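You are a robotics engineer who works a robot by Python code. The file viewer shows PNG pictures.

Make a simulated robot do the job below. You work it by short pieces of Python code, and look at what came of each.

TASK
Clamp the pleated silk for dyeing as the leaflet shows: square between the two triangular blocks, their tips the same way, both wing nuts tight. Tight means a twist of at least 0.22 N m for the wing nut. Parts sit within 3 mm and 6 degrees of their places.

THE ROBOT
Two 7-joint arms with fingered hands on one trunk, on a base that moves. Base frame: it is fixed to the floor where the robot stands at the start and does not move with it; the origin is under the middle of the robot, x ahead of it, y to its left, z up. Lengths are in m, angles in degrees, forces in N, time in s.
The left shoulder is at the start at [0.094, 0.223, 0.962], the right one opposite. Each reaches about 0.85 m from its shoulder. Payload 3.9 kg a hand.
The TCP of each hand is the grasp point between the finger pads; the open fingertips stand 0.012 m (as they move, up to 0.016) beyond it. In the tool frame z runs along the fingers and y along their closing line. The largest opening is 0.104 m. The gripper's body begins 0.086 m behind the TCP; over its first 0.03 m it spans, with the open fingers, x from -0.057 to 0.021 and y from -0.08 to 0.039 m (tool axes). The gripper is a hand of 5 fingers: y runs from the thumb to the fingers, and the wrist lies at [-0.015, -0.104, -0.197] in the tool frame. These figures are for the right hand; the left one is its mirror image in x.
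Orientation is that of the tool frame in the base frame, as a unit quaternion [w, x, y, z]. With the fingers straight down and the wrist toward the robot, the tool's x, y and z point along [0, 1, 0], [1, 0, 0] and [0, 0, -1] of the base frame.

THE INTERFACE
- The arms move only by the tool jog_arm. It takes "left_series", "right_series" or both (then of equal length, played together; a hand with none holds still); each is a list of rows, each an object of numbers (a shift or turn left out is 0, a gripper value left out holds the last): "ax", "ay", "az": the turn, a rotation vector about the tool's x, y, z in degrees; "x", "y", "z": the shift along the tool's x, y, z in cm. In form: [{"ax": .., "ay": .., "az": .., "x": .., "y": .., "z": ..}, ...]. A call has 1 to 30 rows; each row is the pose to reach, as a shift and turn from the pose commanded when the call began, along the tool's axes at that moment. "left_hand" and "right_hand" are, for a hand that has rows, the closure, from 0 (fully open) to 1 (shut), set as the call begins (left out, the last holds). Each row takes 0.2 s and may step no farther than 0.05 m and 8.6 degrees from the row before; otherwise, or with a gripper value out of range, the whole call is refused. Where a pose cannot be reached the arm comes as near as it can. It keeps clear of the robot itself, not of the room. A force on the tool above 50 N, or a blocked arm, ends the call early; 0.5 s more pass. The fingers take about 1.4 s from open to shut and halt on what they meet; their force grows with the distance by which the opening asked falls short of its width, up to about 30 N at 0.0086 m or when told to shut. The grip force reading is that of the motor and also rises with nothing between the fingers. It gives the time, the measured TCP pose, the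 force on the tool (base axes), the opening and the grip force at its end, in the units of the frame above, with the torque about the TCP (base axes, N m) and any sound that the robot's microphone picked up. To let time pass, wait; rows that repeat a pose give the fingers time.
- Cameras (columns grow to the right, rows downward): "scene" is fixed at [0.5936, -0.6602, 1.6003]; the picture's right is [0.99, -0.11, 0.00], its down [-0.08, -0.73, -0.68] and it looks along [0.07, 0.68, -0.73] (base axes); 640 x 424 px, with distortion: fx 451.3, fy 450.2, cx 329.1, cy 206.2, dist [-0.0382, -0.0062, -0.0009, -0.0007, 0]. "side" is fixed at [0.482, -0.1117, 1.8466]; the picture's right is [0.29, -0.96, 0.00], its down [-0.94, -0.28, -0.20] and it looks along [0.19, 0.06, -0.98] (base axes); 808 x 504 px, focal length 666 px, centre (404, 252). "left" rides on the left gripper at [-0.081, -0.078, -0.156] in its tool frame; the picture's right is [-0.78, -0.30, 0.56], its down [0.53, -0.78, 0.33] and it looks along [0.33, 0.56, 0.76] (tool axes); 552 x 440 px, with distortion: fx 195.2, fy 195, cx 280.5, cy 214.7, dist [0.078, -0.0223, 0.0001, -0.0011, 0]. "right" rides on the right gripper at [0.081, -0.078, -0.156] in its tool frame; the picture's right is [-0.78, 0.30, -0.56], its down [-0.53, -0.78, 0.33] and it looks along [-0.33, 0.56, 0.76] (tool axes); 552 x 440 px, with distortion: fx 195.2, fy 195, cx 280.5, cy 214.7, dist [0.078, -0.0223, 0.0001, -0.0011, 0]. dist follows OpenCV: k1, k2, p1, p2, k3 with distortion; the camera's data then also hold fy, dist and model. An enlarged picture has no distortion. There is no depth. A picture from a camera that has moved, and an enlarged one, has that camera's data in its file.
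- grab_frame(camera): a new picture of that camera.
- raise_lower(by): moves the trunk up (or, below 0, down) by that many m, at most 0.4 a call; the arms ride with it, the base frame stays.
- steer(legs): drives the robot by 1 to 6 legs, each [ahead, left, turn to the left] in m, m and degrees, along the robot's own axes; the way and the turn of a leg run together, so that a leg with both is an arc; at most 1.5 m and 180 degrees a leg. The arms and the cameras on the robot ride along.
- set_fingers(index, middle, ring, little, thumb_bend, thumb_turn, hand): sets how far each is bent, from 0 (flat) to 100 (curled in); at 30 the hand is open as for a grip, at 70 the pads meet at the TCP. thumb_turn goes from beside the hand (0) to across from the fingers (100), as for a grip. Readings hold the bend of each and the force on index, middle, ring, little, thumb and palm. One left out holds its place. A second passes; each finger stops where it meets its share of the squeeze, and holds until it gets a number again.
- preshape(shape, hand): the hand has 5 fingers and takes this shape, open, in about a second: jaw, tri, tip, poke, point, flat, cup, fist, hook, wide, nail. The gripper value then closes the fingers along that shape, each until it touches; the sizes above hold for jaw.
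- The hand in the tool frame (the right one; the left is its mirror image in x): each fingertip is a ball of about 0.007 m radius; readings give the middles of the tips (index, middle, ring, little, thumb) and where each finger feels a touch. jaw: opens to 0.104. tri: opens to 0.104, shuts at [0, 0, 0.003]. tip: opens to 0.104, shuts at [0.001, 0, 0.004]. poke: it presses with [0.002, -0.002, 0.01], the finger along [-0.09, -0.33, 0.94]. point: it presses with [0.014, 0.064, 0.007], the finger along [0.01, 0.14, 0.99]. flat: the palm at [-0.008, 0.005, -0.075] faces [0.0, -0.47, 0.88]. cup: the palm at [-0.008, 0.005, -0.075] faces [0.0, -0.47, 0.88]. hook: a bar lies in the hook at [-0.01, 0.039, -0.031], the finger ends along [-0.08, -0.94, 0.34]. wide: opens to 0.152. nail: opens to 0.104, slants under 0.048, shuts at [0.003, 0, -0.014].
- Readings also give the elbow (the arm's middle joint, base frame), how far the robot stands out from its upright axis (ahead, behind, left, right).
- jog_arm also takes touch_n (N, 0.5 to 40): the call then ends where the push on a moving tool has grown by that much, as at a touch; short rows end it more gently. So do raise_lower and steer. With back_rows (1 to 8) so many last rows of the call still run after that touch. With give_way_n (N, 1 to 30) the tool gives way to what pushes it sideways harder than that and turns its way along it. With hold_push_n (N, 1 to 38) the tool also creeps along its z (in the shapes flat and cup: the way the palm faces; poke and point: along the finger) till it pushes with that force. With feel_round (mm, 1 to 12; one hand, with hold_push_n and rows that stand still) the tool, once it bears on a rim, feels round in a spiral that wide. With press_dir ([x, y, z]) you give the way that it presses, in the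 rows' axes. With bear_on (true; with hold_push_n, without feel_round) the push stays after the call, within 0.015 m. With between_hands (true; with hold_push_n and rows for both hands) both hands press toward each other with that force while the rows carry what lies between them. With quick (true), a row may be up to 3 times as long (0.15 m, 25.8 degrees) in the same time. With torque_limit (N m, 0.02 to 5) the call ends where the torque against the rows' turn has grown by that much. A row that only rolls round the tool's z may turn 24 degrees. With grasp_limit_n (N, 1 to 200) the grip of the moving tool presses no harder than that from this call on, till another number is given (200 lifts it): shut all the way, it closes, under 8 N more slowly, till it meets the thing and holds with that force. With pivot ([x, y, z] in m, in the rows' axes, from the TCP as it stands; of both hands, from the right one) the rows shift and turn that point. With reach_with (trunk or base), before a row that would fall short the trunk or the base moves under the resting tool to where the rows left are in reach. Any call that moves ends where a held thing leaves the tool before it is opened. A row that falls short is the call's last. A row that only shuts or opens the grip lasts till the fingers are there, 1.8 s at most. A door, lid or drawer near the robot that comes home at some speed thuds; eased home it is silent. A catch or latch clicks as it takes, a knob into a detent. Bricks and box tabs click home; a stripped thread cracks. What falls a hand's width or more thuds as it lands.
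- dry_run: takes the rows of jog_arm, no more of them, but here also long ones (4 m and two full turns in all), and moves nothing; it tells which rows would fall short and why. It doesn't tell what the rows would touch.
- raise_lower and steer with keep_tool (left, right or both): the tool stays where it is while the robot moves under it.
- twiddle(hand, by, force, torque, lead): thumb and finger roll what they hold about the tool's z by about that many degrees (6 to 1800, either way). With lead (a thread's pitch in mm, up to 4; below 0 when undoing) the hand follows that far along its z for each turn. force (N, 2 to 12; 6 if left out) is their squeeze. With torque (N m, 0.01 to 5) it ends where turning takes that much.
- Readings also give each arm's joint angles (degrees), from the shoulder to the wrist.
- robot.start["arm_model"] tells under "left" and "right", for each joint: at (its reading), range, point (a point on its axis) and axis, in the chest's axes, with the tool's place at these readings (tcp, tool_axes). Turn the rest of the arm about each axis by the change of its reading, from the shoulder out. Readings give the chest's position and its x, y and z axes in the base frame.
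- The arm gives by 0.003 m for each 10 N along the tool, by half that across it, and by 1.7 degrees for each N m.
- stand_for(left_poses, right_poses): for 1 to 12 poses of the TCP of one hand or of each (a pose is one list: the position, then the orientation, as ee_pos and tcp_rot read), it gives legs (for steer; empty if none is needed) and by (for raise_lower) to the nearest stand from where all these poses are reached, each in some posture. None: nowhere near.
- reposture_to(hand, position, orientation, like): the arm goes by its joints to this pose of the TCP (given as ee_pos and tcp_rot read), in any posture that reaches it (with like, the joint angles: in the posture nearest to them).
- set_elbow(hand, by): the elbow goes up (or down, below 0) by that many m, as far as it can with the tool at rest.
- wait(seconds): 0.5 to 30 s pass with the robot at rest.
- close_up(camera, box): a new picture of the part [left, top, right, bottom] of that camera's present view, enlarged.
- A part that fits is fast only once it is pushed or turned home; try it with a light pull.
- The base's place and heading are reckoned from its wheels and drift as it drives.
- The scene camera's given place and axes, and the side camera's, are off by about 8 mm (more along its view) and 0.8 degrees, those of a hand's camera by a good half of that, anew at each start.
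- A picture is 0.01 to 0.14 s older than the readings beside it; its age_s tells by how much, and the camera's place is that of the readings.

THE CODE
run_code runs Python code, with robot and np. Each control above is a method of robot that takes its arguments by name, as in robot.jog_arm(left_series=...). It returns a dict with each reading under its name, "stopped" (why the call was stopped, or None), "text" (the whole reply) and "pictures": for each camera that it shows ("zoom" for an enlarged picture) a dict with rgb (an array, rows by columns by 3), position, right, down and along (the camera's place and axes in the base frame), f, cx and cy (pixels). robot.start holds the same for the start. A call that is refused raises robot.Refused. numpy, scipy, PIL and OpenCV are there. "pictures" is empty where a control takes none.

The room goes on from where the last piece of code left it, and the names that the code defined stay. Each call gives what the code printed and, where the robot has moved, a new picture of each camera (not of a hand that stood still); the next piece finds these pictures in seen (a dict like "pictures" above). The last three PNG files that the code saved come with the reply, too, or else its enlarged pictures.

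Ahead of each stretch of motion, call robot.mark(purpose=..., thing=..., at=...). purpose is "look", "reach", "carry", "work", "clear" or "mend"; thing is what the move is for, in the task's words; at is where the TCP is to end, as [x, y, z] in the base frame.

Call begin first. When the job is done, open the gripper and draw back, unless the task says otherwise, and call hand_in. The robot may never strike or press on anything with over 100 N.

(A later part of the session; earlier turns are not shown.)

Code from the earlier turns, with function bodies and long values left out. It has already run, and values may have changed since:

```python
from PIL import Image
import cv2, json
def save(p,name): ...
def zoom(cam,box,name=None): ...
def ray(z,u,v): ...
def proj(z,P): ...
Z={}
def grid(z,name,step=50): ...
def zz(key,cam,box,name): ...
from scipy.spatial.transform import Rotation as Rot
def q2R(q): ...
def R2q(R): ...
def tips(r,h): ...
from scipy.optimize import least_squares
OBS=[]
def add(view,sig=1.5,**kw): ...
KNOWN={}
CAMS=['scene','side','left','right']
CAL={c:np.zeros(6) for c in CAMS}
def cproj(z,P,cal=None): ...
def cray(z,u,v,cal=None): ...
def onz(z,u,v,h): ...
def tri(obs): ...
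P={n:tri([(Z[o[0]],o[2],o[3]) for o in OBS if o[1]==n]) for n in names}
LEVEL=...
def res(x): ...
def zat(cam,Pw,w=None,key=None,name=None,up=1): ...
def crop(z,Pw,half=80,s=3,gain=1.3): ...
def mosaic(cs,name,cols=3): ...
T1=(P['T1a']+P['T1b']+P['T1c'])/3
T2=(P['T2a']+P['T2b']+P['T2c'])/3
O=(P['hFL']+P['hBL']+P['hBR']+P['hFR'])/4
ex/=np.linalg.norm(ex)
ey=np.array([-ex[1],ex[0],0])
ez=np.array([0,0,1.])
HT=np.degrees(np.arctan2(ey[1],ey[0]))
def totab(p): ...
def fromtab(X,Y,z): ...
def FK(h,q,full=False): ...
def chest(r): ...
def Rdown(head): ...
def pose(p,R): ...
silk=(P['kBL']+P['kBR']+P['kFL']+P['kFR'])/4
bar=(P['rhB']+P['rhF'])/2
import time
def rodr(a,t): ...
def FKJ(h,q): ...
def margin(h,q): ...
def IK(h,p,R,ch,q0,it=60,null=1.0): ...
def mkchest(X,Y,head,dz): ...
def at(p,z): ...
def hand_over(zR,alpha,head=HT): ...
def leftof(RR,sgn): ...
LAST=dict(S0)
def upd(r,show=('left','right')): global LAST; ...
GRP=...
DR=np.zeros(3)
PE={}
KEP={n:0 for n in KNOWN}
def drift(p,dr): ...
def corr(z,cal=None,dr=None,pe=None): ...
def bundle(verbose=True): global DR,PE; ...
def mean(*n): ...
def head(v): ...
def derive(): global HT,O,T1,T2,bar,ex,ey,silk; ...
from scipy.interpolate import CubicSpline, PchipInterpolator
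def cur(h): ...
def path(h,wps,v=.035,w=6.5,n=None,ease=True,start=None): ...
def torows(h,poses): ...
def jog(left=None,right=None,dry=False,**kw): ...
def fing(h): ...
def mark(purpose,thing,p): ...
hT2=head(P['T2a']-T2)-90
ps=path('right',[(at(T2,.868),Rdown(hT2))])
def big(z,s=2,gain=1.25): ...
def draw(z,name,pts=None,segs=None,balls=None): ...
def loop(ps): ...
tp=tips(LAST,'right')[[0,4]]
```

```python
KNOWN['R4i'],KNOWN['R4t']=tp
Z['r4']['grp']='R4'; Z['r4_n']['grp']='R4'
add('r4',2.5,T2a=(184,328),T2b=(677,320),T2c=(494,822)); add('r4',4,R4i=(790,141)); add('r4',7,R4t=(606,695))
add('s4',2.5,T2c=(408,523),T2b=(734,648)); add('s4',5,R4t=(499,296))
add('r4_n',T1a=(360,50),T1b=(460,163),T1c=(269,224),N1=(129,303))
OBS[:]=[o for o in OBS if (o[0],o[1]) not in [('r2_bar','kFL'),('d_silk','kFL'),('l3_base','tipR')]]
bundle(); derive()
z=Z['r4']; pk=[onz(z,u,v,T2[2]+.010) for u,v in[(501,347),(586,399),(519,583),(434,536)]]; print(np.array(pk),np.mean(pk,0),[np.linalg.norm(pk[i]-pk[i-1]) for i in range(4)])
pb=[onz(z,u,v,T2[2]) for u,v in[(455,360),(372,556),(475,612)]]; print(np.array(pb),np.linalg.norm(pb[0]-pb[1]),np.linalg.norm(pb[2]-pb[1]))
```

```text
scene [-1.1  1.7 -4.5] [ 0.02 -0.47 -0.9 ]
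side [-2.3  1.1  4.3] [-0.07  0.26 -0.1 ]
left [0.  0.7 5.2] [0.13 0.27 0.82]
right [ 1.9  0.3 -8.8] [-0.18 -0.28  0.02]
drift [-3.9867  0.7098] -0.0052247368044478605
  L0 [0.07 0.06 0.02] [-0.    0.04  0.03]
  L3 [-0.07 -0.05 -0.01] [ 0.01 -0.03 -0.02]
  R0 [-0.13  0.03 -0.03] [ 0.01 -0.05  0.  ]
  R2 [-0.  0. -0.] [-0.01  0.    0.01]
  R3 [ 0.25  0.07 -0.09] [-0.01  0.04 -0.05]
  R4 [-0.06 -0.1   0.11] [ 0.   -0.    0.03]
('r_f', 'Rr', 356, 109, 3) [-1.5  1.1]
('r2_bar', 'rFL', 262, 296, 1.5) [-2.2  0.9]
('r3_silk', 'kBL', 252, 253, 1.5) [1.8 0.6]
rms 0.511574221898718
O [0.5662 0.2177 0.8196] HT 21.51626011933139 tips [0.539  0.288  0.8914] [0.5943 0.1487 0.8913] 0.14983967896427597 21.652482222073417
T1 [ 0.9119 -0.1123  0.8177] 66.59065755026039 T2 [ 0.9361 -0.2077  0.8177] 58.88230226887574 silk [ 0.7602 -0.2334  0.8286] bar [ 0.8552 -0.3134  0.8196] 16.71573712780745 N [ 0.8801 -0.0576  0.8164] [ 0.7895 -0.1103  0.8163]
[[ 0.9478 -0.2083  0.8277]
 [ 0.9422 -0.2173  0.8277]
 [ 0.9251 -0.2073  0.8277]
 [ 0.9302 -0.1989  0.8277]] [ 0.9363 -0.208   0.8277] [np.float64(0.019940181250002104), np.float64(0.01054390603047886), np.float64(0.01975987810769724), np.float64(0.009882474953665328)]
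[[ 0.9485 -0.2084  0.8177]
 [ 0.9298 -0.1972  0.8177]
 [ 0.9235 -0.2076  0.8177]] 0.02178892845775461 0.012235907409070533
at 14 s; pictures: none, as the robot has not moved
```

```python
hT2=head(P['T2a']-T2)-90
g=at((T2+np.mean(pk,0))/2,.829)
r=jog(right=path('right',[(g,Rdown(hT2))],v=.018))
r=jog(right=[cur('right')],right_hand=1.0,grasp_limit_n=10); fing('right'); print(r['text'])
Z['r5']=big(zat('right',T2+[0,0,.005])); Z['s5']=big(zat('scene',T2+[0,0,.02]))
tp=tips(LAST,'right')[[0,4]]
draw(Z['r5'],'a.png',pts=[P[k] for k in('T2a','T2b','T2c')],balls=tp); draw(Z['s5'],'b.png',pts=[P[k] for k in('T2a','T2b','T2c')],balls=tp)
```

```text
t 15.2 stopped: None
  right p [0.9377, -0.208, 0.8302] head -31.2 z [-0.002 -0.001 -1.   ] F [-0.3, 0.8, 0.4] T [0.04, 0.01, 0.01] gap 0.0394 grip 0.0 q [95.1, 49.3, -110.8, 78.3, 55.9, -72.9, 100.2]
   ["right joints allow a turn about the tool's z of: [70.0, -60.0]"]
t 16.9 stopped: None
  right p [0.9355, -0.208, 0.8305] head -31.2 z [-0.002 -0.001 -1.   ] F [-0.7, -1.1, 0.8] T [0.04, -0.01, 0.03] gap 0.0171 grip 10.0 q [95.2, 49.4, -110.8, 78.5, 55.9, -73.0, 100.3]
   ["right joints allow a turn about the tool's z of: [70.0, -60.0]"]
right tips [[-0.0003, 0.0134, 0.0044], [-0.0091, -0.0029, -0.051], [-0.0251, -0.0068, -0.0597], [-0.0355, -0.0088, -0.0656], [-0.0001, -0.018, 0.0028]] bend [65.0, 96.0, 98.0, 99.0, 62.0, 100.0] forces [10.1, 0.0, 0.1, 0.0, 9.6, 0.0]
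clock: 16.9
left_ee_pos: [0.5825, 0.2158, 1.0974]
left_tcp_rot: [-0.001, 0.513, 0.858, 0.0]
left_force: [0.9, 0.4, 0.4]
left_mean force: [0.05, 0.03, 0.11]
left_ft_torque: [0.05, 0.0, 0.03]
left_finger_gap: 0.1036
left_grasp_force: 0.1
left_shape: jaw
left_bend: [30.0, 30.0, 30.0, 30.0, 30.0, 97.0]
left_finger forces: [0.1, 0.1, 0.0, 0.0, 0.1, 0.1]
left_fingertips: [[-0.0058, 0.0584, 0.0033], [0.011, 0.0591, 0.0043], [0.0281, 0.0598, 0.0001], [0.0432, 0.0569, -0.0196], [-0.0005, -0.0588, 0.0022]]
left_joint angles: [107.9, 37.8, -75.1, 111.5, 73.0, -96.7, 70.3]
left_elbow: [0.2823, 0.3856, 1.199]
right_ee_pos: [0.9355, -0.208, 0.8305]
right_tcp_rot: [0.0, 0.871, 0.491, -0.001]
right_force: [-0.7, -1.1, 0.8]
right_mean force: [0.07, 0.21, 0.46]
right_ft_torque: [0.04, -0.01, 0.03]
right_finger_gap: 0.0171
right_grasp_force: 10.0
right_shape: tip
right_bend: [65.0, 96.0, 98.0, 99.0, 62.0, 100.0]
right_finger forces: [10.1, 0.0, 0.1, 0.0, 9.6, 0.0]
right_fingertips: [[-0.0003, 0.0134, 0.0044], [-0.0091, -0.0029, -0.051], [-0.0251, -0.0068, -0.0597], [-0.0355, -0.0088, -0.0656], [-0.0001, -0.018, 0.0028]]
right_touch: [[0.0007, 0.0098, 0.0051], -, -, -, [-0.0004, -0.0125, 0.0037]]
right_joint angles: [95.2, 49.4, -110.8, 78.5, 55.9, -73.0, 100.3]
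right_elbow: [0.6627, -0.3934, 1.1293]
right joints allow a turn about the tool's z of: [70.0, -60.0]
trunk travel left (down, up): [-0.251, 0.141]
robot x, y, heading: [0.2172, -0.1074, 28.4]
stands out: [0.627, 0.393, 0.477, 0.533]
chest position: [0.2116, -0.1149, 1.1349]
chest axes: [[0.8791, 0.4708, -0.075], [-0.472, 0.8816, 0.0007], [0.0664, 0.0347, 0.9972]]
at 17 s; pictures: scene, right, side, a.png, b.png
```

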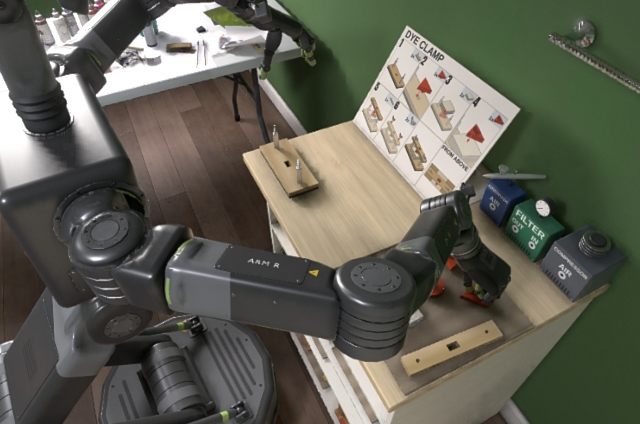

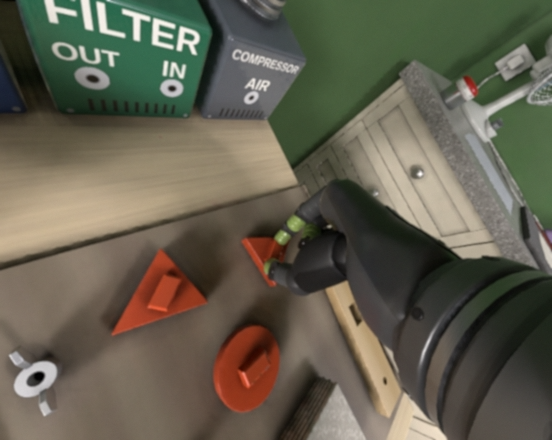

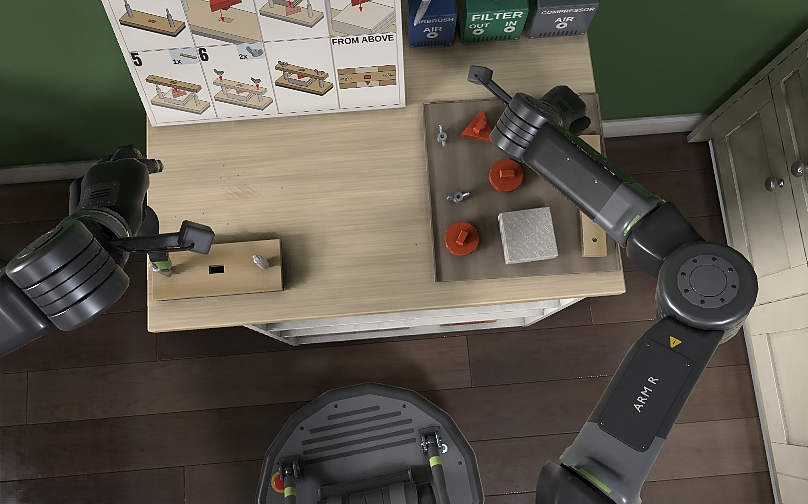

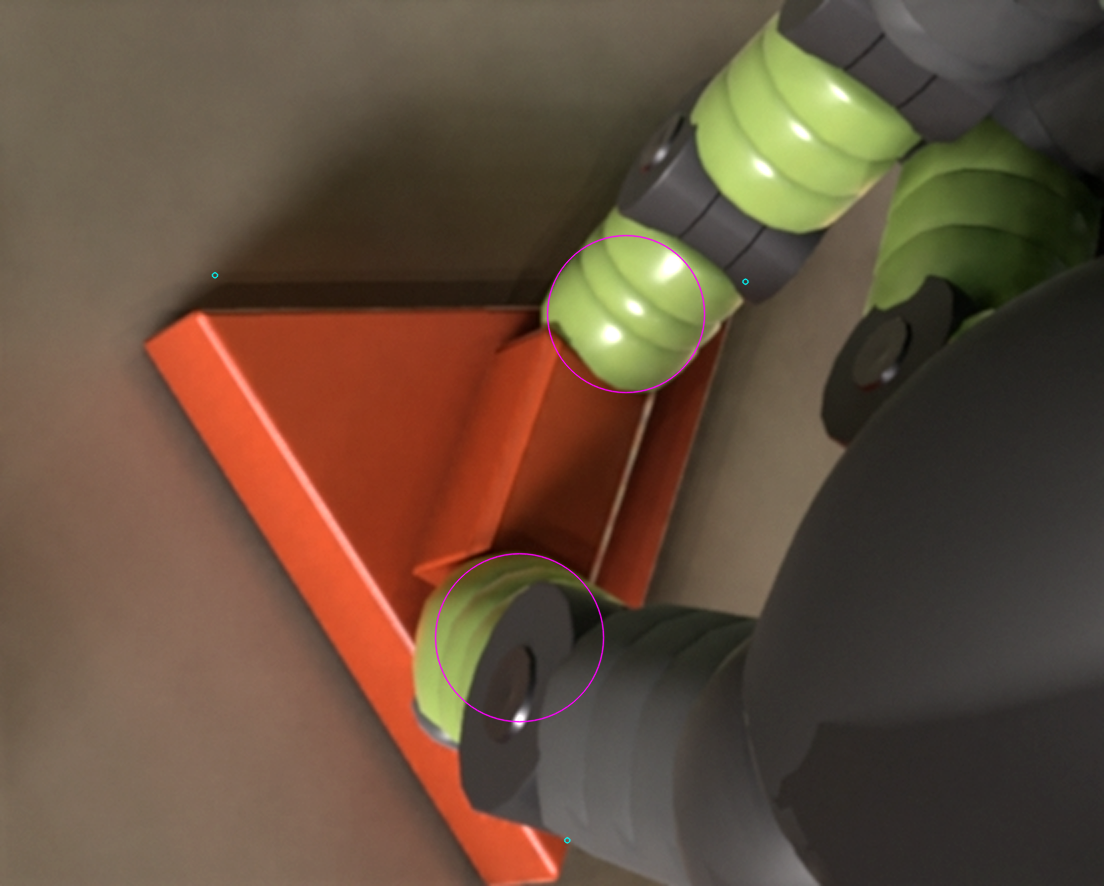

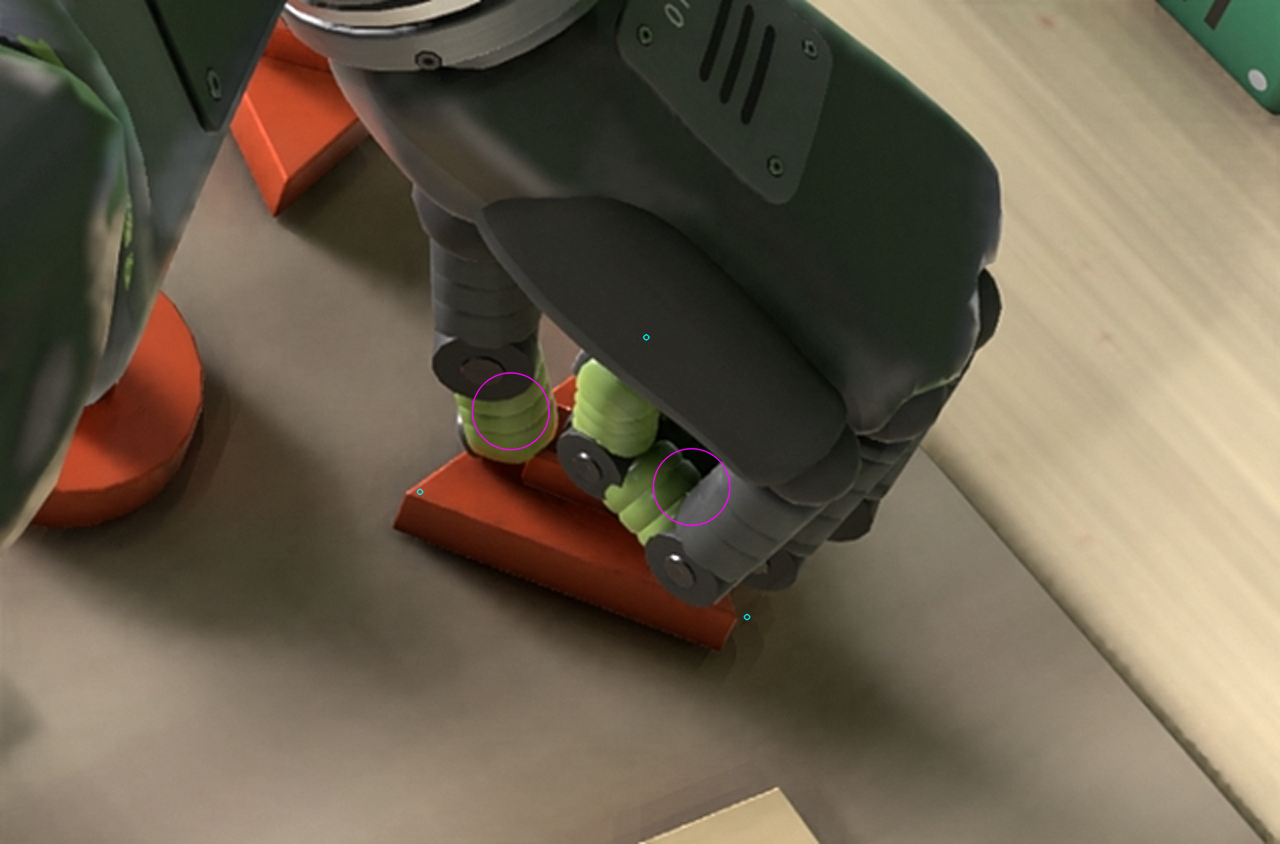

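```python
CMD={'right':[np.array([.9364,-.208,.8302]),Rdown(-31.2),3],'left':[np.array([.5837,.2159,1.0979]),Rdown(28.25),3]}
def meas(h): return np.array(LAST[h+'_ee_pos'],float),q2R(LAST[h+'_tcp_rot'])
def cur(h): return CMD[h][0].copy(),CMD[h][1].copy()
def fuse(h,reset=False):
    p,R=meas(h)
    if reset: CMD[h]=[p,R,1]; return
    c=CMD[h]; c[2]=min(c[2]+1,4); k=1/c[2]; d=p-c[0]; a=Rot.from_matrix(c[1].T@R).as_rotvec()
    print('   ',h,'meas-cmd mm',(d*1000).round(1),'deg',np.degrees(a).round(2))
    if np.linalg.norm(d)>.006 or np.degrees(np.linalg.norm(a))>2: print('    (large; not fused)'); return
    c[0]=c[0]+k*d; c[1]=c[1]@Rot.from_rotvec(k*a).as_matrix()
def jog(left=None,right=None,dry=False,nofuse=False,**kw):
    a={}
    if left is not None: a['left_series']=torows('left',left)
    if right is not None: a['right_series']=torows('right',right)
    if dry:
        r=robot.dry_run(**a); print(r['text']); return r
    r=robot.jog_arm(**a,**kw); upd(r,[h for h in('left','right') if h+'_series' in a])
    for h,ps in(('left',left),('right',right)):
        if ps is None: continue
        if r['stopped'] or 'hold_push_n' in kw or 'give_way_n' in kw: fuse(h,True)
        else:
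            CMD[h][0]=np.array(ps[-1][0]); CMD[h][1]=np.array(ps[-1][1])
            if not nofuse: fuse(h)
    extra=[l for l in r['text'].split('\n') if not l.startswith(('left_','right_','clock','trunk','robot x','stands','chest'))]
    if extra: print('  ',extra)
    return r
def simq(h,poses,null=.1,every=3):
    q=np.array(LAST[h+'_joint angles'],float); ch=chest(LAST); out=[]
    for i,(p,R) in enumerate(poses):
        q,e,el=IK(h,p,R,ch,q,it=12,null=null); out.append(q)
        if i%every==0 or i==len(poses)-1: print('  ',h,i,q.round(0),round(e,3),'elbow',totab(el).round(2))
    return out
def yaw(v,a): return rodr([0,0,1.],np.radians(a))@v
ph=fromtab(.19,0.03,1.0)
for yw,al in((0,45),(15,20),(15,40),(25,30)):
    RR=hand_over(yaw(-ex,yw),al,HT+yw); RL=leftof(RR,-1); print('yaw',yw,'alpha',al)
    p0,R0=cur('right')
    Rm=Rdown(50)
    pr=path('right',[(p0+[0,0,.04],R0),(fromtab(.40,.09,.95),Rm),(ph,RR)],v=.04,w=7.5); simq('right',pr,every=4)
    pl=path('left',[(ph+RR[:,2]*.075,RL)],n=len(pr)); simq('left',pl,every=8)
```

```text
yaw 0 alpha 45
   right 0 [  96.   50. -110.   79.   57.  -74.   99.] 0.0 elbow [ 0.61 -0.14  1.13]
   right 4 [ 103.   59. -107.   93.   58.  -70.   79.] 0.0 elbow [ 0.64 -0.17  1.16]
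   right 8 [ 105.   66. -104.  102.   65.  -59.   51.] 0.0 elbow [ 0.67 -0.21  1.15]
   right 12 [ 105.   68. -101.  108.   80.  -53.   23.] 0.0 elbow [ 0.67 -0.21  1.16]
   right 16 [ 98.  72. -97. 119.  78. -32.  39.] 0.0 elbow [ 0.68 -0.23  1.14]
   right 20 [ 81.  71. -93. 119.  74.   3.  45.] 0.0 elbow [ 0.68 -0.23  1.1 ]
   right 24 [ 69.  59. -95. 109.  68.  39.  49.] 0.0 elbow [ 0.64 -0.19  1.05]
   right 26 [ 66.  54. -94. 105.  66.  46.  51.] 0.0 elbow [ 0.63 -0.18  1.03]
   left 0 [108.  38. -76. 111.  74. -95.  71.] 0.0 elbow [-0.26 -0.2   1.2 ]
   left 8 [100.  43. -74. 108.  84. -80.  85.] 0.0 elbow [-0.28 -0.22  1.16]
   left 16 [ 86.  48. -71. 109.  90. -60.  97.] 0.0 elbow [-0.3  -0.24  1.11]
   left 24 [ 69.  49. -69. 110.  92. -37. 107.] 0.0 elbow [-0.3  -0.26  1.04]
   left 26 [ 67.  49. -68. 110.  93. -34. 108.] 0.0 elbow [-0.3  -0.26  1.03]
yaw 15 alpha 20
   right 0 [  96.   50. -110.   79.   57.  -74.   99.] 0.0 elbow [ 0.61 -0.14  1.13]
   right 4 [ 103.   59. -107.   93.   58.  -70.   79.] 0.0 elbow [ 0.64 -0.17  1.16]
   right 8 [ 104.   66. -104.  102.   65.  -59.   52.] 0.0 elbow [ 0.67 -0.21  1.15]
   right 12 [ 105.   68. -101.  108.   80.  -53.   23.] 0.0 elbow [ 0.67 -0.21  1.16]
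   right 16 [100.  68. -96. 114.  93. -39.  31.] 0.0 elbow [ 0.68 -0.22  1.14]
   right 20 [ 80.  68. -84. 112. 128. -20.   6.] 0.0 elbow [ 0.68 -0.22  1.1 ]
   right 24 [ 38.  52. -45. 106. 154. -23. -23.] 0.0 elbow [ 0.63 -0.23  0.96]
   right 26 [ 31.  44. -37. 104. 152. -27. -22.] 0.0 elbow [ 0.6  -0.24  0.92]
   left 0 [108.  38. -76. 111.  74. -96.  72.] 0.0 elbow [-0.26 -0.2   1.2 ]
   left 8 [102.  41. -76. 108.  85. -85.  96.] 0.0 elbow [-0.28 -0.21  1.17]
   left 16 [ 91.  47. -74. 111.  90. -68. 120.] 0.0 elbow [-0.3  -0.23  1.12]
   left 24 [ 75.  50. -73. 118.  83. -44. 149.] 0.0 elbow [-0.31 -0.26  1.07]
   left 26 [ 73.  50. -72. 119.  80. -42. 154.] 0.0 elbow [-0.31 -0.26  1.06]
yaw 15 alpha 40
   right 0 [  96.   50. -110.   79.   57.  -75.   99.] 0.0 elbow [ 0.61 -0.14  1.13]
   right 4 [ 103.   59. -107.   93.   58.  -70.   79.] 0.0 elbow [ 0.64 -0.17  1.16]
   right 8 [ 105.   66. -104.  102.   65.  -58.   51.] 0.0 elbow [ 0.67 -0.21  1.15]
   right 12 [ 105.   67. -101.  109.   80.  -54.   24.] 0.0 elbow [ 0.67 -0.21  1.16]
   right 16 [ 98.  70. -96. 116.  91. -33.  29.] 0.0 elbow [ 0.68 -0.23  1.14]
   right 20 [ 65.  68. -71. 112. 141. -17. -20.] 0.0 elbow [ 0.68 -0.23  1.07]
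   right 24 [ 30.  42. -33. 100. 155. -35. -44.] 0.0 elbow [ 0.59 -0.24  0.91]
   right 26 [ 27.  33. -28.  95. 152. -42. -44.] 0.0 elbow [ 0.55 -0.25  0.88]
   left 0 [108.  38. -76. 111.  73. -95.  72.] 0.0 elbow [-0.26 -0.2   1.2 ]
   left 8 [100.  44. -74. 112.  80. -81.  94.] 0.0 elbow [-0.29 -0.22  1.16]
   left 16 [ 87.  50. -72. 118.  78. -61. 118.] 0.0 elbow [-0.31 -0.25  1.11]
   left 24 [ 67.  51. -68. 124.  59. -41. 149.] 0.0 elbow [-0.31 -0.27  1.04]
   left 26 [ 62.  50. -65. 124.  55. -40. 153.] 0.0 elbow [-0.31 -0.27  1.02]
yaw 25 alpha 30
   right 0 [  96.   50. -110.   79.   57.  -75.   99.] 0.0 elbow [ 0.61 -0.14  1.13]
   right 4 [ 103.   59. -107.   93.   58.  -70.   79.] 0.0 elbow [ 0.64 -0.17  1.16]
   right 8 [ 105.   66. -104.  102.   65.  -58.   51.] 0.0 elbow [ 0.67 -0.21  1.15]
   right 12 [ 105.   67. -101.  109.   80.  -54.   24.] 0.0 elbow [ 0.67 -0.21  1.16]
   right 16 [ 98.  69. -95. 112.  98. -38.  25.] 0.0 elbow [ 0.68 -0.22  1.14]
   right 20 [ 73.  66. -77. 107. 142. -26. -13.] 0.0 elbow [ 0.67 -0.21  1.08]
   right 24 [ 41.  46. -45.  95. 159. -40. -34.] 0.0 elbow [ 0.6  -0.21  0.95]
   right 26 [ 36.  38. -37.  91. 156. -46. -33.] 0.0 elbow [ 0.57 -0.22  0.91]
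   left 0 [108.  38. -76. 111.  73. -96.  72.] 0.0 elbow [-0.26 -0.2   1.2 ]
   left 8 [101.  43. -75. 113.  80. -83. 100.] 0.0 elbow [-0.29 -0.22  1.17]
   left 16 [ 88.  49. -73. 121.  76. -65. 132.] 0.0 elbow [-0.31 -0.24  1.12]
   left 24 [ 64.  48. -64. 130.  51. -53. 170.] 0.0 elbow [-0.3  -0.26  1.02]
   left 26 [ 55.  45. -57. 130.  47. -56. 171.] 0.0 elbow [-0.29 -0.27  0.99]
at 17 s; pictures: none, as the robot has not moved
```

```python
def HO(yw,tilt,al):
    zR=yaw(-ex,yw)*np.cos(np.radians(tilt))+ez*np.sin(np.radians(tilt)); return hand_over(zR,al,HT+yw)
def track(h,p1,R1,n=8,null=.05):
    p0,R0=cur(h); q=np.array(LAST[h+'_joint angles'],float); ch=chest(LAST); rv=Rot.from_matrix(R0.T@R1).as_rotvec(); qs=[q]
    for s in np.linspace(0,1,n+1)[1:]:
        q,e,el=IK(h,p0+(p1-p0)*s,R0@Rot.from_rotvec(rv*s).as_matrix(),ch,q,it=7,null=null); qs.append(q)
    return np.array(qs),e
out=[]; t0=time.time()
for X,Y,zh in((.19,.03,1.0),(.26,.05,1.0),(.12,.03,1.02),(.2,-.06,1.0)):
  for yw in(-30,-15,0,15,30):
    for tilt in(-40,-20,0,20):
      for al in(-30,0,25,50):
        RR=HO(yw,tilt,al); ph=fromtab(X,Y,zh)
        qr,e1=track('right',ph,RR,6)
        if e1>.003 or qr[:,5].max()>-22: continue
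        ql,e2=track('left',ph,leftof(RR,-1),6)
        if e2>.003 or ql[:,5].max()>-20: continue
        m=min(margin('right',qr[-1]).min(),margin('left',ql[-1]).min())
        out.append((m,X,Y,zh,yw,tilt,al,qr[-1].round(0),ql[-1].round(0)))
out.sort(key=lambda a:-a[0]); print(time.time()-t0)
for o in out[:25]: print(o)
```

```text
14.323115825653076
(np.float64(39.054691815635096), 0.26, 0.05, 1.0, 30, -40, -30, array([ 98.,  59., -91., 104., 107., -52.,  62.]), array([ 45.,  17., -55.,  92., 125., -31., 126.]))
(np.float64(31.298799828395005), 0.26, 0.05, 1.0, 15, -40, 0, array([ 96.,  67., -96., 113., 104., -28.,  46.]), array([ 45.,  17., -54.,  92., 116., -30., 111.]))
(np.float64(29.635435748236063), 0.19, 0.03, 1.0, 30, -40, -30, array([ 98.,  51., -90., 109.,  97., -50.,  77.]), array([ 42.,  29., -53.,  99., 134., -33., 121.]))
(np.float64(28.680136131392686), 0.12, 0.03, 1.02, 15, -20, -30, array([ 91.,  47., -88., 114.,  78., -35., 114.]), array([ 62.,  40., -59.,  93., 135., -59., 138.]))
(np.float64(28.43327514711244), 0.19, 0.03, 1.0, 15, -20, -30, array([ 90.,  59., -91., 116.,  91., -31.,  97.]), array([ 60.,  31., -60.,  92., 127., -54., 142.]))
(np.float64(27.12139809165916), 0.26, 0.05, 1.0, 15, -40, -30, array([100.,  62., -93., 114.,  89., -50.,  89.]), array([ 51.,  14., -55.,  78., 137., -52., 117.]))
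(np.float64(26.79881411859637), 0.12, 0.03, 1.02, 15, -40, 0, array([ 97.,  46., -93., 115.,  67., -32.,  92.]), array([ 44.,  39., -50., 101., 137., -37., 101.]))
(np.float64(26.350836139102327), 0.19, 0.03, 1.0, 15, -40, 0, array([ 97.,  58., -97., 118.,  79., -27.,  76.]), array([ 43.,  29., -52.,  99., 126., -32., 106.]))
(np.float64(26.11237979759869), 0.26, 0.05, 1.0, 15, -20, -30, array([ 90.,  67., -89., 110., 111., -34.,  72.]), array([ 61.,  19., -60.,  85., 120., -52., 146.]))
(np.float64(22.65257693955624), 0.26, 0.05, 1.0, 0, -20, -30, array([ 92.,  70., -93., 121.,  75., -31., 116.]), array([ 67.,  12., -61.,  67., 130., -72., 132.]))
(np.float64(22.52568896299752), 0.12, 0.03, 1.02, 0, -40, 25, array([ 93.,  49., -95., 121.,  29., -28., 110.]), array([ 42.,  36., -47.,  97., 139., -40.,  79.]))
(np.float64(21.27043454083433), 0.12, 0.03, 1.02, 0, -20, -30, array([ 91.,  46., -88., 123.,  50., -46., 149.]), array([ 68.,  32., -62.,  76., 141., -79., 129.]))
(np.float64(20.88798739491432), 0.26, 0.05, 1.0, 0, -40, 0, array([ 98.,  68., -98., 123.,  61., -30.,  96.]), array([ 51.,  14., -53.,  78., 130., -51.,  99.]))
(np.float64(20.685655172606573), 0.26, 0.05, 1.0, 0, -40, -30, array([101.,  62., -93., 122.,  72., -54., 118.]), array([ 59.,   8., -57.,  59., 143., -74., 113.]))
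(np.float64(20.390334487109612), 0.19, 0.03, 1.0, 15, -40, -30, array([ 99.,  52., -92., 117.,  79., -51., 106.]), array([ 50.,  26., -55.,  86., 144., -54., 115.]))
(np.float64(19.901407440873783), 0.12, 0.03, 1.02, 0, -20, 0, array([ 81.,  50., -86., 124.,  18., -33., 143.]), array([ 62.,  39., -57.,  92., 128., -59., 114.]))
(np.float64(19.240549742805698), 0.12, 0.03, 1.02, -15, -40, 50, array([ 91.,  49., -97., 125.,  -1., -31., 117.]), array([ 40.,  30., -43.,  89., 145., -47.,  53.]))
(np.float64(19.217085364418125), 0.12, 0.03, 1.02, 30, -20, -30, array([ 89.,  44., -84., 102., 109., -40.,  75.]), array([ 58.,  46., -59., 107., 123., -39., 153.]))
(np.float64(18.99129381066635), 0.12, 0.03, 1.02, 0, -40, 0, array([ 97.,  44., -93., 123.,  43., -48., 123.]), array([ 51.,  35., -53.,  87., 145., -58.,  95.]))
(np.float64(18.89130616014728), 0.12, 0.03, 1.02, 30, -40, -30, array([ 99.,  40., -88., 105.,  92., -52.,  87.]), array([ 44.,  40., -51., 101., 145., -38., 117.]))
(np.float64(18.367526860375094), 0.19, 0.03, 1.0, 0, -20, -30, array([ 90.,  59., -91., 126.,  55., -38., 139.]), array([ 66.,  24., -62.,  76., 135., -74., 131.]))
(np.float64(17.14011211872719), 0.19, 0.03, 1.0, 0, -40, 0, array([ 96.,  58., -95., 127.,  45., -39., 116.]), array([ 49.,  26., -53.,  85., 137., -53.,  97.]))
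(np.float64(16.495453168754395), 0.12, 0.03, 1.02, -30, -20, 50, array([  82.,   43., -105.,  128.,  -39.,  -62.,  147.]), array([ 58.,  31., -52.,  78., 137., -66.,  55.]))
(np.float64(16.279878643323272), 0.12, 0.03, 1.02, -15, -20, 25, array([ 78.,  47., -93., 128., -20., -46., 153.]), array([ 60.,  36., -55.,  87., 130., -61.,  86.]))
(np.float64(15.765317851197779), 0.12, 0.03, 1.02, -15, -20, 50, array([ 71.,  49., -89., 121., -51., -32., 156.]), array([ 51.,  38., -50.,  94., 129., -45.,  65.]))
at 17 s; pictures: none, as the robot has not moved
```

```python
ph=fromtab(.19,0.0,1.01); RR=HO(20,-25,-27); RL=leftof(RR,-1)
p0,R0=cur('right')
Rmid=R0@Rot.from_rotvec(Rot.from_matrix(R0.T@RR).as_rotvec()*.25).as_matrix()
pr=path('right',[(p0+[0,0,.035],R0),(fromtab(.45,.13,.94),Rmid),(ph,RR)],v=.04,w=7.5)
pre=ph+RR@np.array([.008,-.0014,.060])
pl=path('left',[(pre+RR[:,2]*.06,cur('left')[1]@Rot.from_rotvec(Rot.from_matrix(cur('left')[1].T@RL).as_rotvec()*.85).as_matrix()),(pre,RL)],v=.04,w=7.5)
n=max(len(pr),len(pl)); print(len(pr),len(pl))
pr=path('right',[(p0+[0,0,.035],R0),(fromtab(.45,.13,.94),Rmid),(ph,RR)],v=.04,w=7.5,n=n)
pl=path('left',[(pre+RR[:,2]*.06,cur('left')[1]@Rot.from_rotvec(Rot.from_matrix(cur('left')[1].T@RL).as_rotvec()*.85).as_matrix()),(pre,RL)],v=.04,w=7.5,n=n)
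simq('right',pr,.05); simq('left',pl,.05)
for (a,Ra),(b_,Rb) in list(zip(pr,pl))[::2]:
    print(totab(a).round(3),totab(b_).round(3),'Lcam',totab(b_+Rb@[-.081,-.078,-.156]).round(2),'Lwrist',totab(b_+Rb@[.015,-.104,-.197]).round(2),'Rcam',totab(a+Ra@[.081,-.078,-.156]).round(2))
jog(left=pl,right=pr,dry=True);
```

```text
14 23
   right 0 [  96.   49. -110.   78.   56.  -74.   99.] 0.0 elbow [ 0.6  -0.14  1.13]
   right 3 [ 101.   53. -107.   85.   60.  -78.   96.] 0.0 elbow [ 0.62 -0.15  1.15]
   right 6 [ 104.   59. -103.   96.   67.  -77.   95.] 0.0 elbow [ 0.64 -0.18  1.16]
   right 9 [105.  63. -99. 105.  74. -73.  95.] 0.0 elbow [ 0.66 -0.19  1.16]
   right 12 [104.  65. -95. 111.  81. -67.  95.] 0.0 elbow [ 0.66 -0.2   1.16]
   right 15 [102.  65. -92. 115.  87. -58.  94.] 0.0 elbow [ 0.67 -0.2   1.15]
   right 18 [ 98.  64. -90. 118.  90. -48.  93.] 0.0 elbow [ 0.66 -0.2   1.14]
   right 21 [ 93.  61. -89. 120.  92. -37.  91.] 0.0 elbow [ 0.65 -0.18  1.13]
   right 22 [ 92.  60. -89. 120.  92. -36.  91.] 0.0 elbow [ 0.65 -0.18  1.13]
   left 0 [107.  38. -76. 111.  74. -96.  72.] 0.0 elbow [-0.26 -0.2   1.2 ]
   left 3 [101.  41. -76. 107.  83. -93.  81.] 0.0 elbow [-0.27 -0.21  1.17]
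   left 6 [ 94.  43. -75. 102.  93. -89.  88.] 0.0 elbow [-0.29 -0.21  1.14]
   left 9 [ 87.  46. -73.  99. 103. -84.  96.] 0.0 elbow [-0.29 -0.23  1.11]
   left 12 [ 79.  48. -72.  97. 114. -77. 103.] 0.0 elbow [-0.3  -0.24  1.08]
   left 15 [ 71.  50. -70.  99. 124. -68. 110.] 0.0 elbow [-0.31 -0.26  1.05]
   left 18 [ 61.  52. -68. 104. 134. -56. 117.] 0.0 elbow [-0.32 -0.29  1.02]
   left 21 [ 57.  48. -66. 107. 139. -41. 127.] 0.0 elbow [-0.3  -0.28  1.  ]
   left 22 [ 57.  47. -66. 108. 139. -40. 129.] 0.0 elbow [-0.3  -0.28  1.  ]
[0.532 0.188 0.84 ] [0.008 0.014 1.089] Lcam [ 0.09 -0.05  1.25] Lwrist [ 0.   -0.08  1.29] Rcam [0.42 0.21 1.  ]
[0.528 0.185 0.881] [0.007 0.009 1.057] Lcam [ 0.07 -0.02  1.24] Lwrist [-0.02 -0.06  1.27] Rcam [0.42 0.2  1.04]
[0.501 0.165 0.91 ] [0.01  0.003 1.029] Lcam [0.05 0.01 1.22] Lwrist [-0.04 -0.04  1.24] Rcam [0.41 0.17 1.08]
[0.468 0.142 0.931] [ 0.015 -0.003  1.007] Lcam [0.02 0.04 1.19] Lwrist [-0.07 -0.02  1.21] Rcam [0.39 0.14 1.11]
[0.433 0.12  0.948] [ 0.023 -0.009  0.991] Lcam [-0.01  0.06  1.17] Lwrist [-0.09 -0.01  1.18] Rcam [0.38 0.12 1.13]
[0.397 0.098 0.964] [ 0.033 -0.014  0.98 ] Lcam [-0.03  0.07  1.14] Lwrist [-0.11 -0.    1.15] Rcam [0.37 0.09 1.15]
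[0.36  0.078 0.979] [ 0.044 -0.02   0.973] Lcam [-0.05  0.08  1.1 ] Lwrist [-0.12 -0.    1.12] Rcam [0.36 0.07 1.17]
[0.323 0.059 0.991] [ 0.057 -0.025  0.969] Lcam [-0.07  0.08  1.07] Lwrist [-0.13 -0.01  1.08] Rcam [0.34 0.05 1.18]
[0.285 0.041 1.   ] [ 0.071 -0.031  0.967] Lcam [-0.08  0.07  1.03] Lwrist [-0.14 -0.02  1.05] Rcam [0.33 0.03 1.19]
[0.247 0.024 1.006] [ 0.086 -0.036  0.967] Lcam [-0.09  0.05  0.99] Lwrist [-0.13 -0.05  1.02] Rcam [0.32 0.02 1.19]
[0.208 0.007 1.01 ] [ 0.117 -0.025  0.981] Lcam [-0.06  0.04  0.96] Lwrist [-0.1  -0.06  1.  ] Rcam [0.3  0.01 1.18]
[0.19 0.   1.01] [ 0.135 -0.017  0.992] Lcam [-0.05  0.03  0.96] Lwrist [-0.08 -0.06  1.  ] Rcam [0.29 0.   1.17]
every row is in reach
left fingertips at the last pose, as now bent (base frame): [[0.598, 0.053, 0.945], [0.585, 0.044, 0.952], [0.569, 0.038, 0.956], [0.546, 0.046, 0.957], [0.604, 0.119, 1.041]]
right fingertips at the last pose, as now bent (base frame): [[0.643, 0.051, 1.002], [0.663, 0.001, 1.025], [0.664, -0.016, 1.017], [0.666, -0.027, 1.011], [0.619, 0.036, 1.015]]
at 17 s; pictures: scene, side
```

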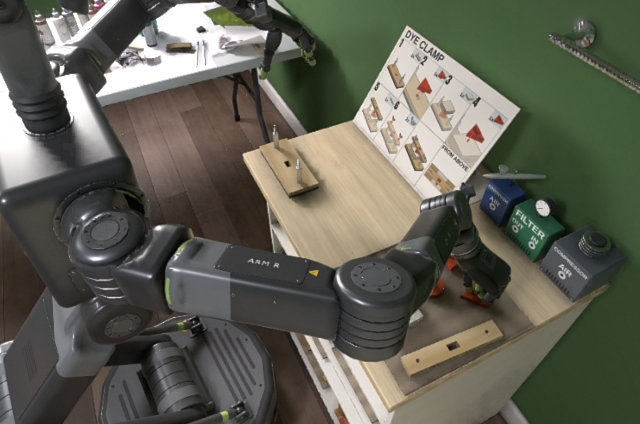

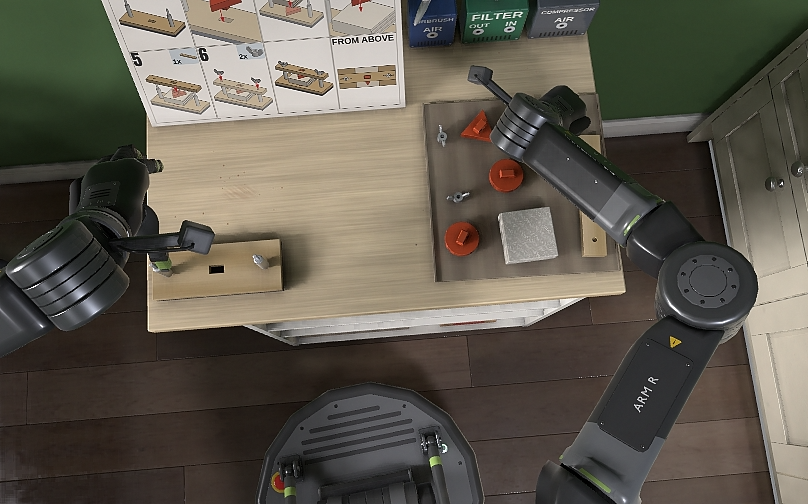

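```python
def slerp(Ra,Rb,s): return Ra@Rot.from_rotvec(Rot.from_matrix(Ra.T@Rb).as_rotvec()*s).as_matrix()
ph=fromtab(.19,0.01,1.06)
pre=ph+RR@np.array([.008,-.0014,.060])
wr=[(p0+[0,0,.035],R0),(fromtab(.45,.13,.96),Rmid),(ph,RR)]
wl=[(pre+RR[:,2]*.04+[0,0,.02],slerp(cur('left')[1],RL,.8)),(pre,RL)]
n=len(path('left',wl,v=.04,w=7.8))
pr=path('right',wr,n=n); pl=path('left',wl,v=.04,w=7.8,n=n)
simq('right',pr,.05,every=20); simq('left',pl,.05,every=20)
lowest=min((b_+Rb@np.array(c))[2] for b_,Rb in pl for c in[(0,.074,0),(.058,.06,-.03),(-.081,-.078,-.156),(0,.06,-.08)]); print('lowest left point',lowest)
d=robot.dry_run(left_series=torows('left',pl),right_series=torows('right',pr)); print(d['text'])
if 'every row is in reach' in d['text']:
    mark('carry','lower triangular block',ph)
    upd(robot.preshape(shape='tri',hand='left'),['left']); fuse('left')
    r=jog(left=pl,right=pr,left_hand=0.35); fing('left'); fing('right'); print(r['right_touch'])
```

```text
right 0 [  96.   49. -110.   78.   56.  -74.   99.] 0.0 elbow [ 0.6  -0.14  1.13]
   right 20 [ 98.  59. -86. 117.  99. -43.  90.] 0.0 elbow [ 0.64 -0.18  1.14]
   right 21 [ 97.  59. -85. 117.  99. -42.  90.] 0.0 elbow [ 0.64 -0.17  1.14]
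   left 0 [108.  37. -75. 110.  75. -96.  72.] 0.0 elbow [-0.26 -0.2   1.2 ]
   left 20 [ 63.  47. -64. 108. 137. -43. 136.] 0.0 elbow [-0.3  -0.26  1.02]
   left 21 [ 62.  47. -64. 109. 137. -41. 137.] 0.0 elbow [-0.3  -0.26  1.01]
lowest left point 0.959418120670555
every row is in reach
left fingertips at the last pose, as now bent (base frame): [[0.607, 0.056, 0.995], [0.594, 0.048, 1.002], [0.578, 0.042, 1.006], [0.555, 0.05, 1.007], [0.613, 0.123, 1.091]]
right fingertips at the last pose, as now bent (base frame): [[0.653, 0.054, 1.052], [0.672, 0.005, 1.075], [0.673, -0.013, 1.067], [0.675, -0.024, 1.061], [0.629, 0.04, 1.065]]
t 17.8 stopped: None
  left p [0.5824, 0.2158, 1.0974] head 28.2 z [-0.002  0.001 -1.   ] F [-0.4, -0.7, 1.4] T [0.01, 0.01, 0.02] gap 0.1022 grip 0.0 q [107.9, 37.8, -75.1, 111.5, 73.0, -96.7, 70.4]
    left meas-cmd mm [-1.3 -0.1 -0.5] deg [0.06 0.1  0.  ]
t 23.4 stopped: None
  left p [0.608, 0.0904, 1.0406] head -99.0 z [ 0.599 -0.68   0.423] F [0.5, 0.1, 0.2] T [0.01, -0.02, 0.0] gap 0.0672 grip 0.0 q [59.6, 46.5, -59.7, 109.4, 134.0, -42.6, 140.3]
  right p [0.6458, 0.0459, 1.0592] head 29.2 z [-0.599  0.68  -0.423] F [0.3, 0.4, -1.0] T [-0.01, 0.02, 0.01] gap 0.0152 grip 9.6 q [99.9, 58.9, -87.9, 117.5, 99.2, -40.7, 90.9]
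    left meas-cmd mm [-0.8  1.  -1.1] deg [-0.02  0.13 -0.13]
    right meas-cmd mm [ 0.6  1.3 -0.8] deg [-0.1   0.04  0.2 ]
   ["left joints allow a turn about the tool's z of: [30.0, -70.0]", "right joints allow a turn about the tool's z of: [130.0, -220.0]"]
left tips [[-0.0088, 0.041, 0.004], [0.0085, 0.0407, 0.0046], [0.0245, -0.0077, -0.0547], [0.0368, -0.0098, -0.0619], [0.0003, -0.0417, 0.003]] bend [44.0, 44.0, 95.0, 96.0, 44.0, 99.0] forces [0.1, 0.1, 0.0, 0.1, 0.0, 0.1]
right tips [[0.0001, 0.0141, 0.0042], [-0.0096, -0.0023, -0.0591], [-0.0248, -0.0054, -0.0646], [-0.0367, -0.0062, -0.0711], [-0.0001, -0.018, 0.0028]] bend [64.0, 100.0, 100.0, 100.0, 62.0, 100.0] forces [9.8, 0.1, 0.1, 0.0, 8.8, 0.0]
[[0.0007, 0.0087, 0.0053], None, None, None, [0.0, -0.012, 0.0045]]
at 23 s; pictures: scene, right, left, side
```

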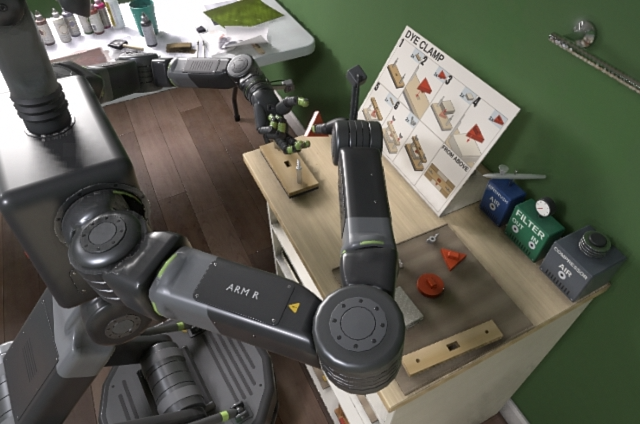

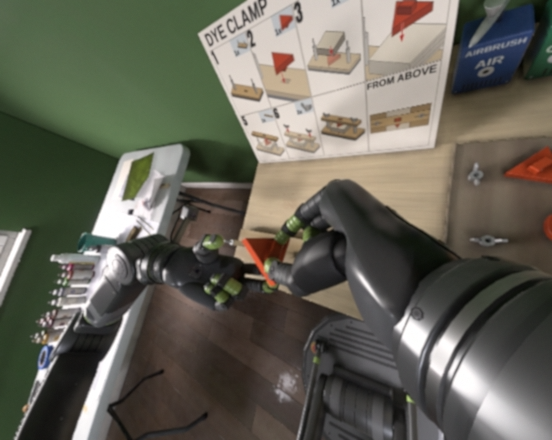

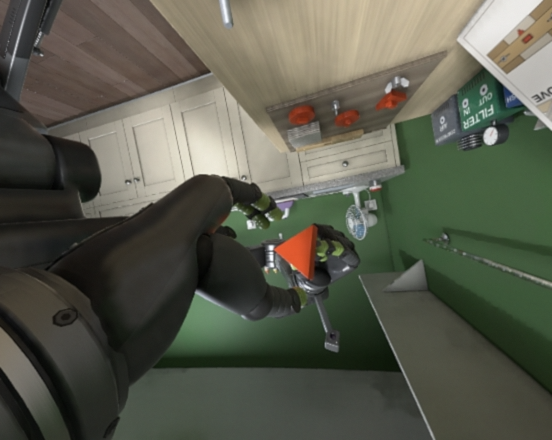

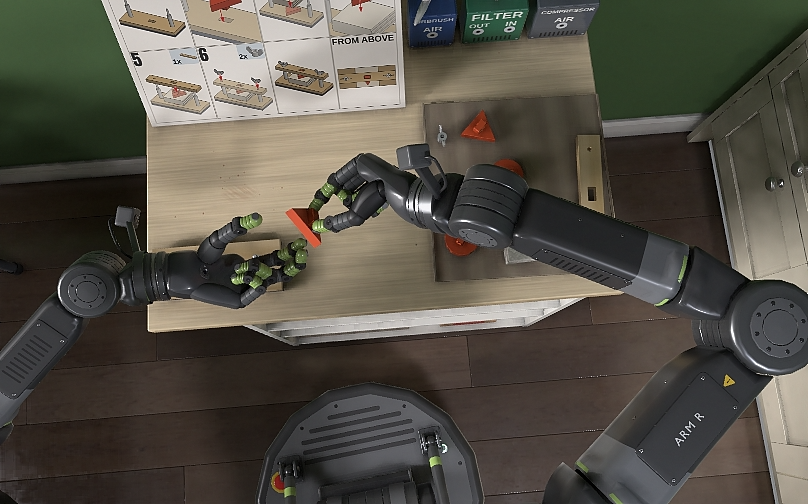

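```python
RT=.032
TRI={}
for n,a in(('t',0),('p',120),('m',-120)):
    c,s=np.cos(np.radians(a)),np.sin(np.radians(a)); TRI['f'+n]=np.array([RT*c,RT*s,0]); TRI['g'+n]=np.array([RT*c,RT*s,.012])
for n,(a,b_) in dict(a=(1,1),b=(1,-1),c=(-1,-1),d=(-1,1)).items():
    TRI['pb'+n]=np.array([a*.006,b_*.011,.012]); TRI['pt'+n]=np.array([a*.005,b_*.010,.022])
def model(M,T): return {k:T[0]+T[1]@v for k,v in M.items()}
def trisegs(m): return loop([m['ft'],m['fp'],m['fm']])+loop([m['gt'],m['gp'],m['gm']])+[(m['f'+k],m['g'+k]) for k in'tpm']+loop([m['pt'+k] for k in'abcd'])
pR,R_=meas('right')
TB=(pR+R_@np.array([0,-.0014,.0251]),np.stack([R_[:,0],-R_[:,1],-R_[:,2]],1))
m=model(TRI,TB); S6=dict(LAST)
for c in CAMS: Z['h_'+c]=big(zat(c,TB[0])) if c in('left','right') else zat(c,TB[0])
bl=np.vstack([tips(LAST,'left')[[0,1,4]],tips(LAST,'right')[[0,4]]])
draw(Z['h_left'],'a.png',pts=[m[k] for k in('ft','fp','fm','gt','gp')],balls=bl); draw(Z['h_right'],'b.png',pts=[m[k] for k in('ft','fp','fm','gt','gp','gm')],balls=bl)
mosaic([draw(Z['h_side'],None,pts=[m[k] for k in('ft','fp','fm','gt','gp','gm')],balls=bl),draw(Z['h_scene'],None,pts=[m[k] for k in('ft','fp','fm','gt','gp','gm')],balls=bl)],'c.png',cols=1)
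for c in CAMS: print(c,{k:cproj(Z['h_'+c],m[k]).round(0).tolist() for k in('ft','fp','fm','gt','gp','gm')})
```

```text
scene {'ft': [323.0, 115.0], 'fp': [254.0, 260.0], 'fm': [380.0, 261.0], 'gt': [347.0, 115.0], 'gp': [276.0, 262.0], 'gm': [403.0, 263.0]}
side {'ft': [301.0, 180.0], 'fp': [469.0, 391.0], 'fm': [438.0, 185.0], 'gt': [347.0, 151.0], 'gp': [516.0, 364.0], 'gm': [483.0, 158.0]}
left {'ft': [694.0, 785.0], 'fp': [270.0, 442.0], 'fm': [735.0, 142.0], 'gt': [756.0, 795.0], 'gp': [339.0, 463.0], 'gm': [791.0, 178.0]}
right {'ft': [258.0, 275.0], 'fp': [589.0, 812.0], 'fm': [771.0, 277.0], 'gt': [316.0, 241.0], 'gp': [663.0, 803.0], 'gm': [842.0, 248.0]}
at 23 s; pictures: a.png, b.png, c.png
```

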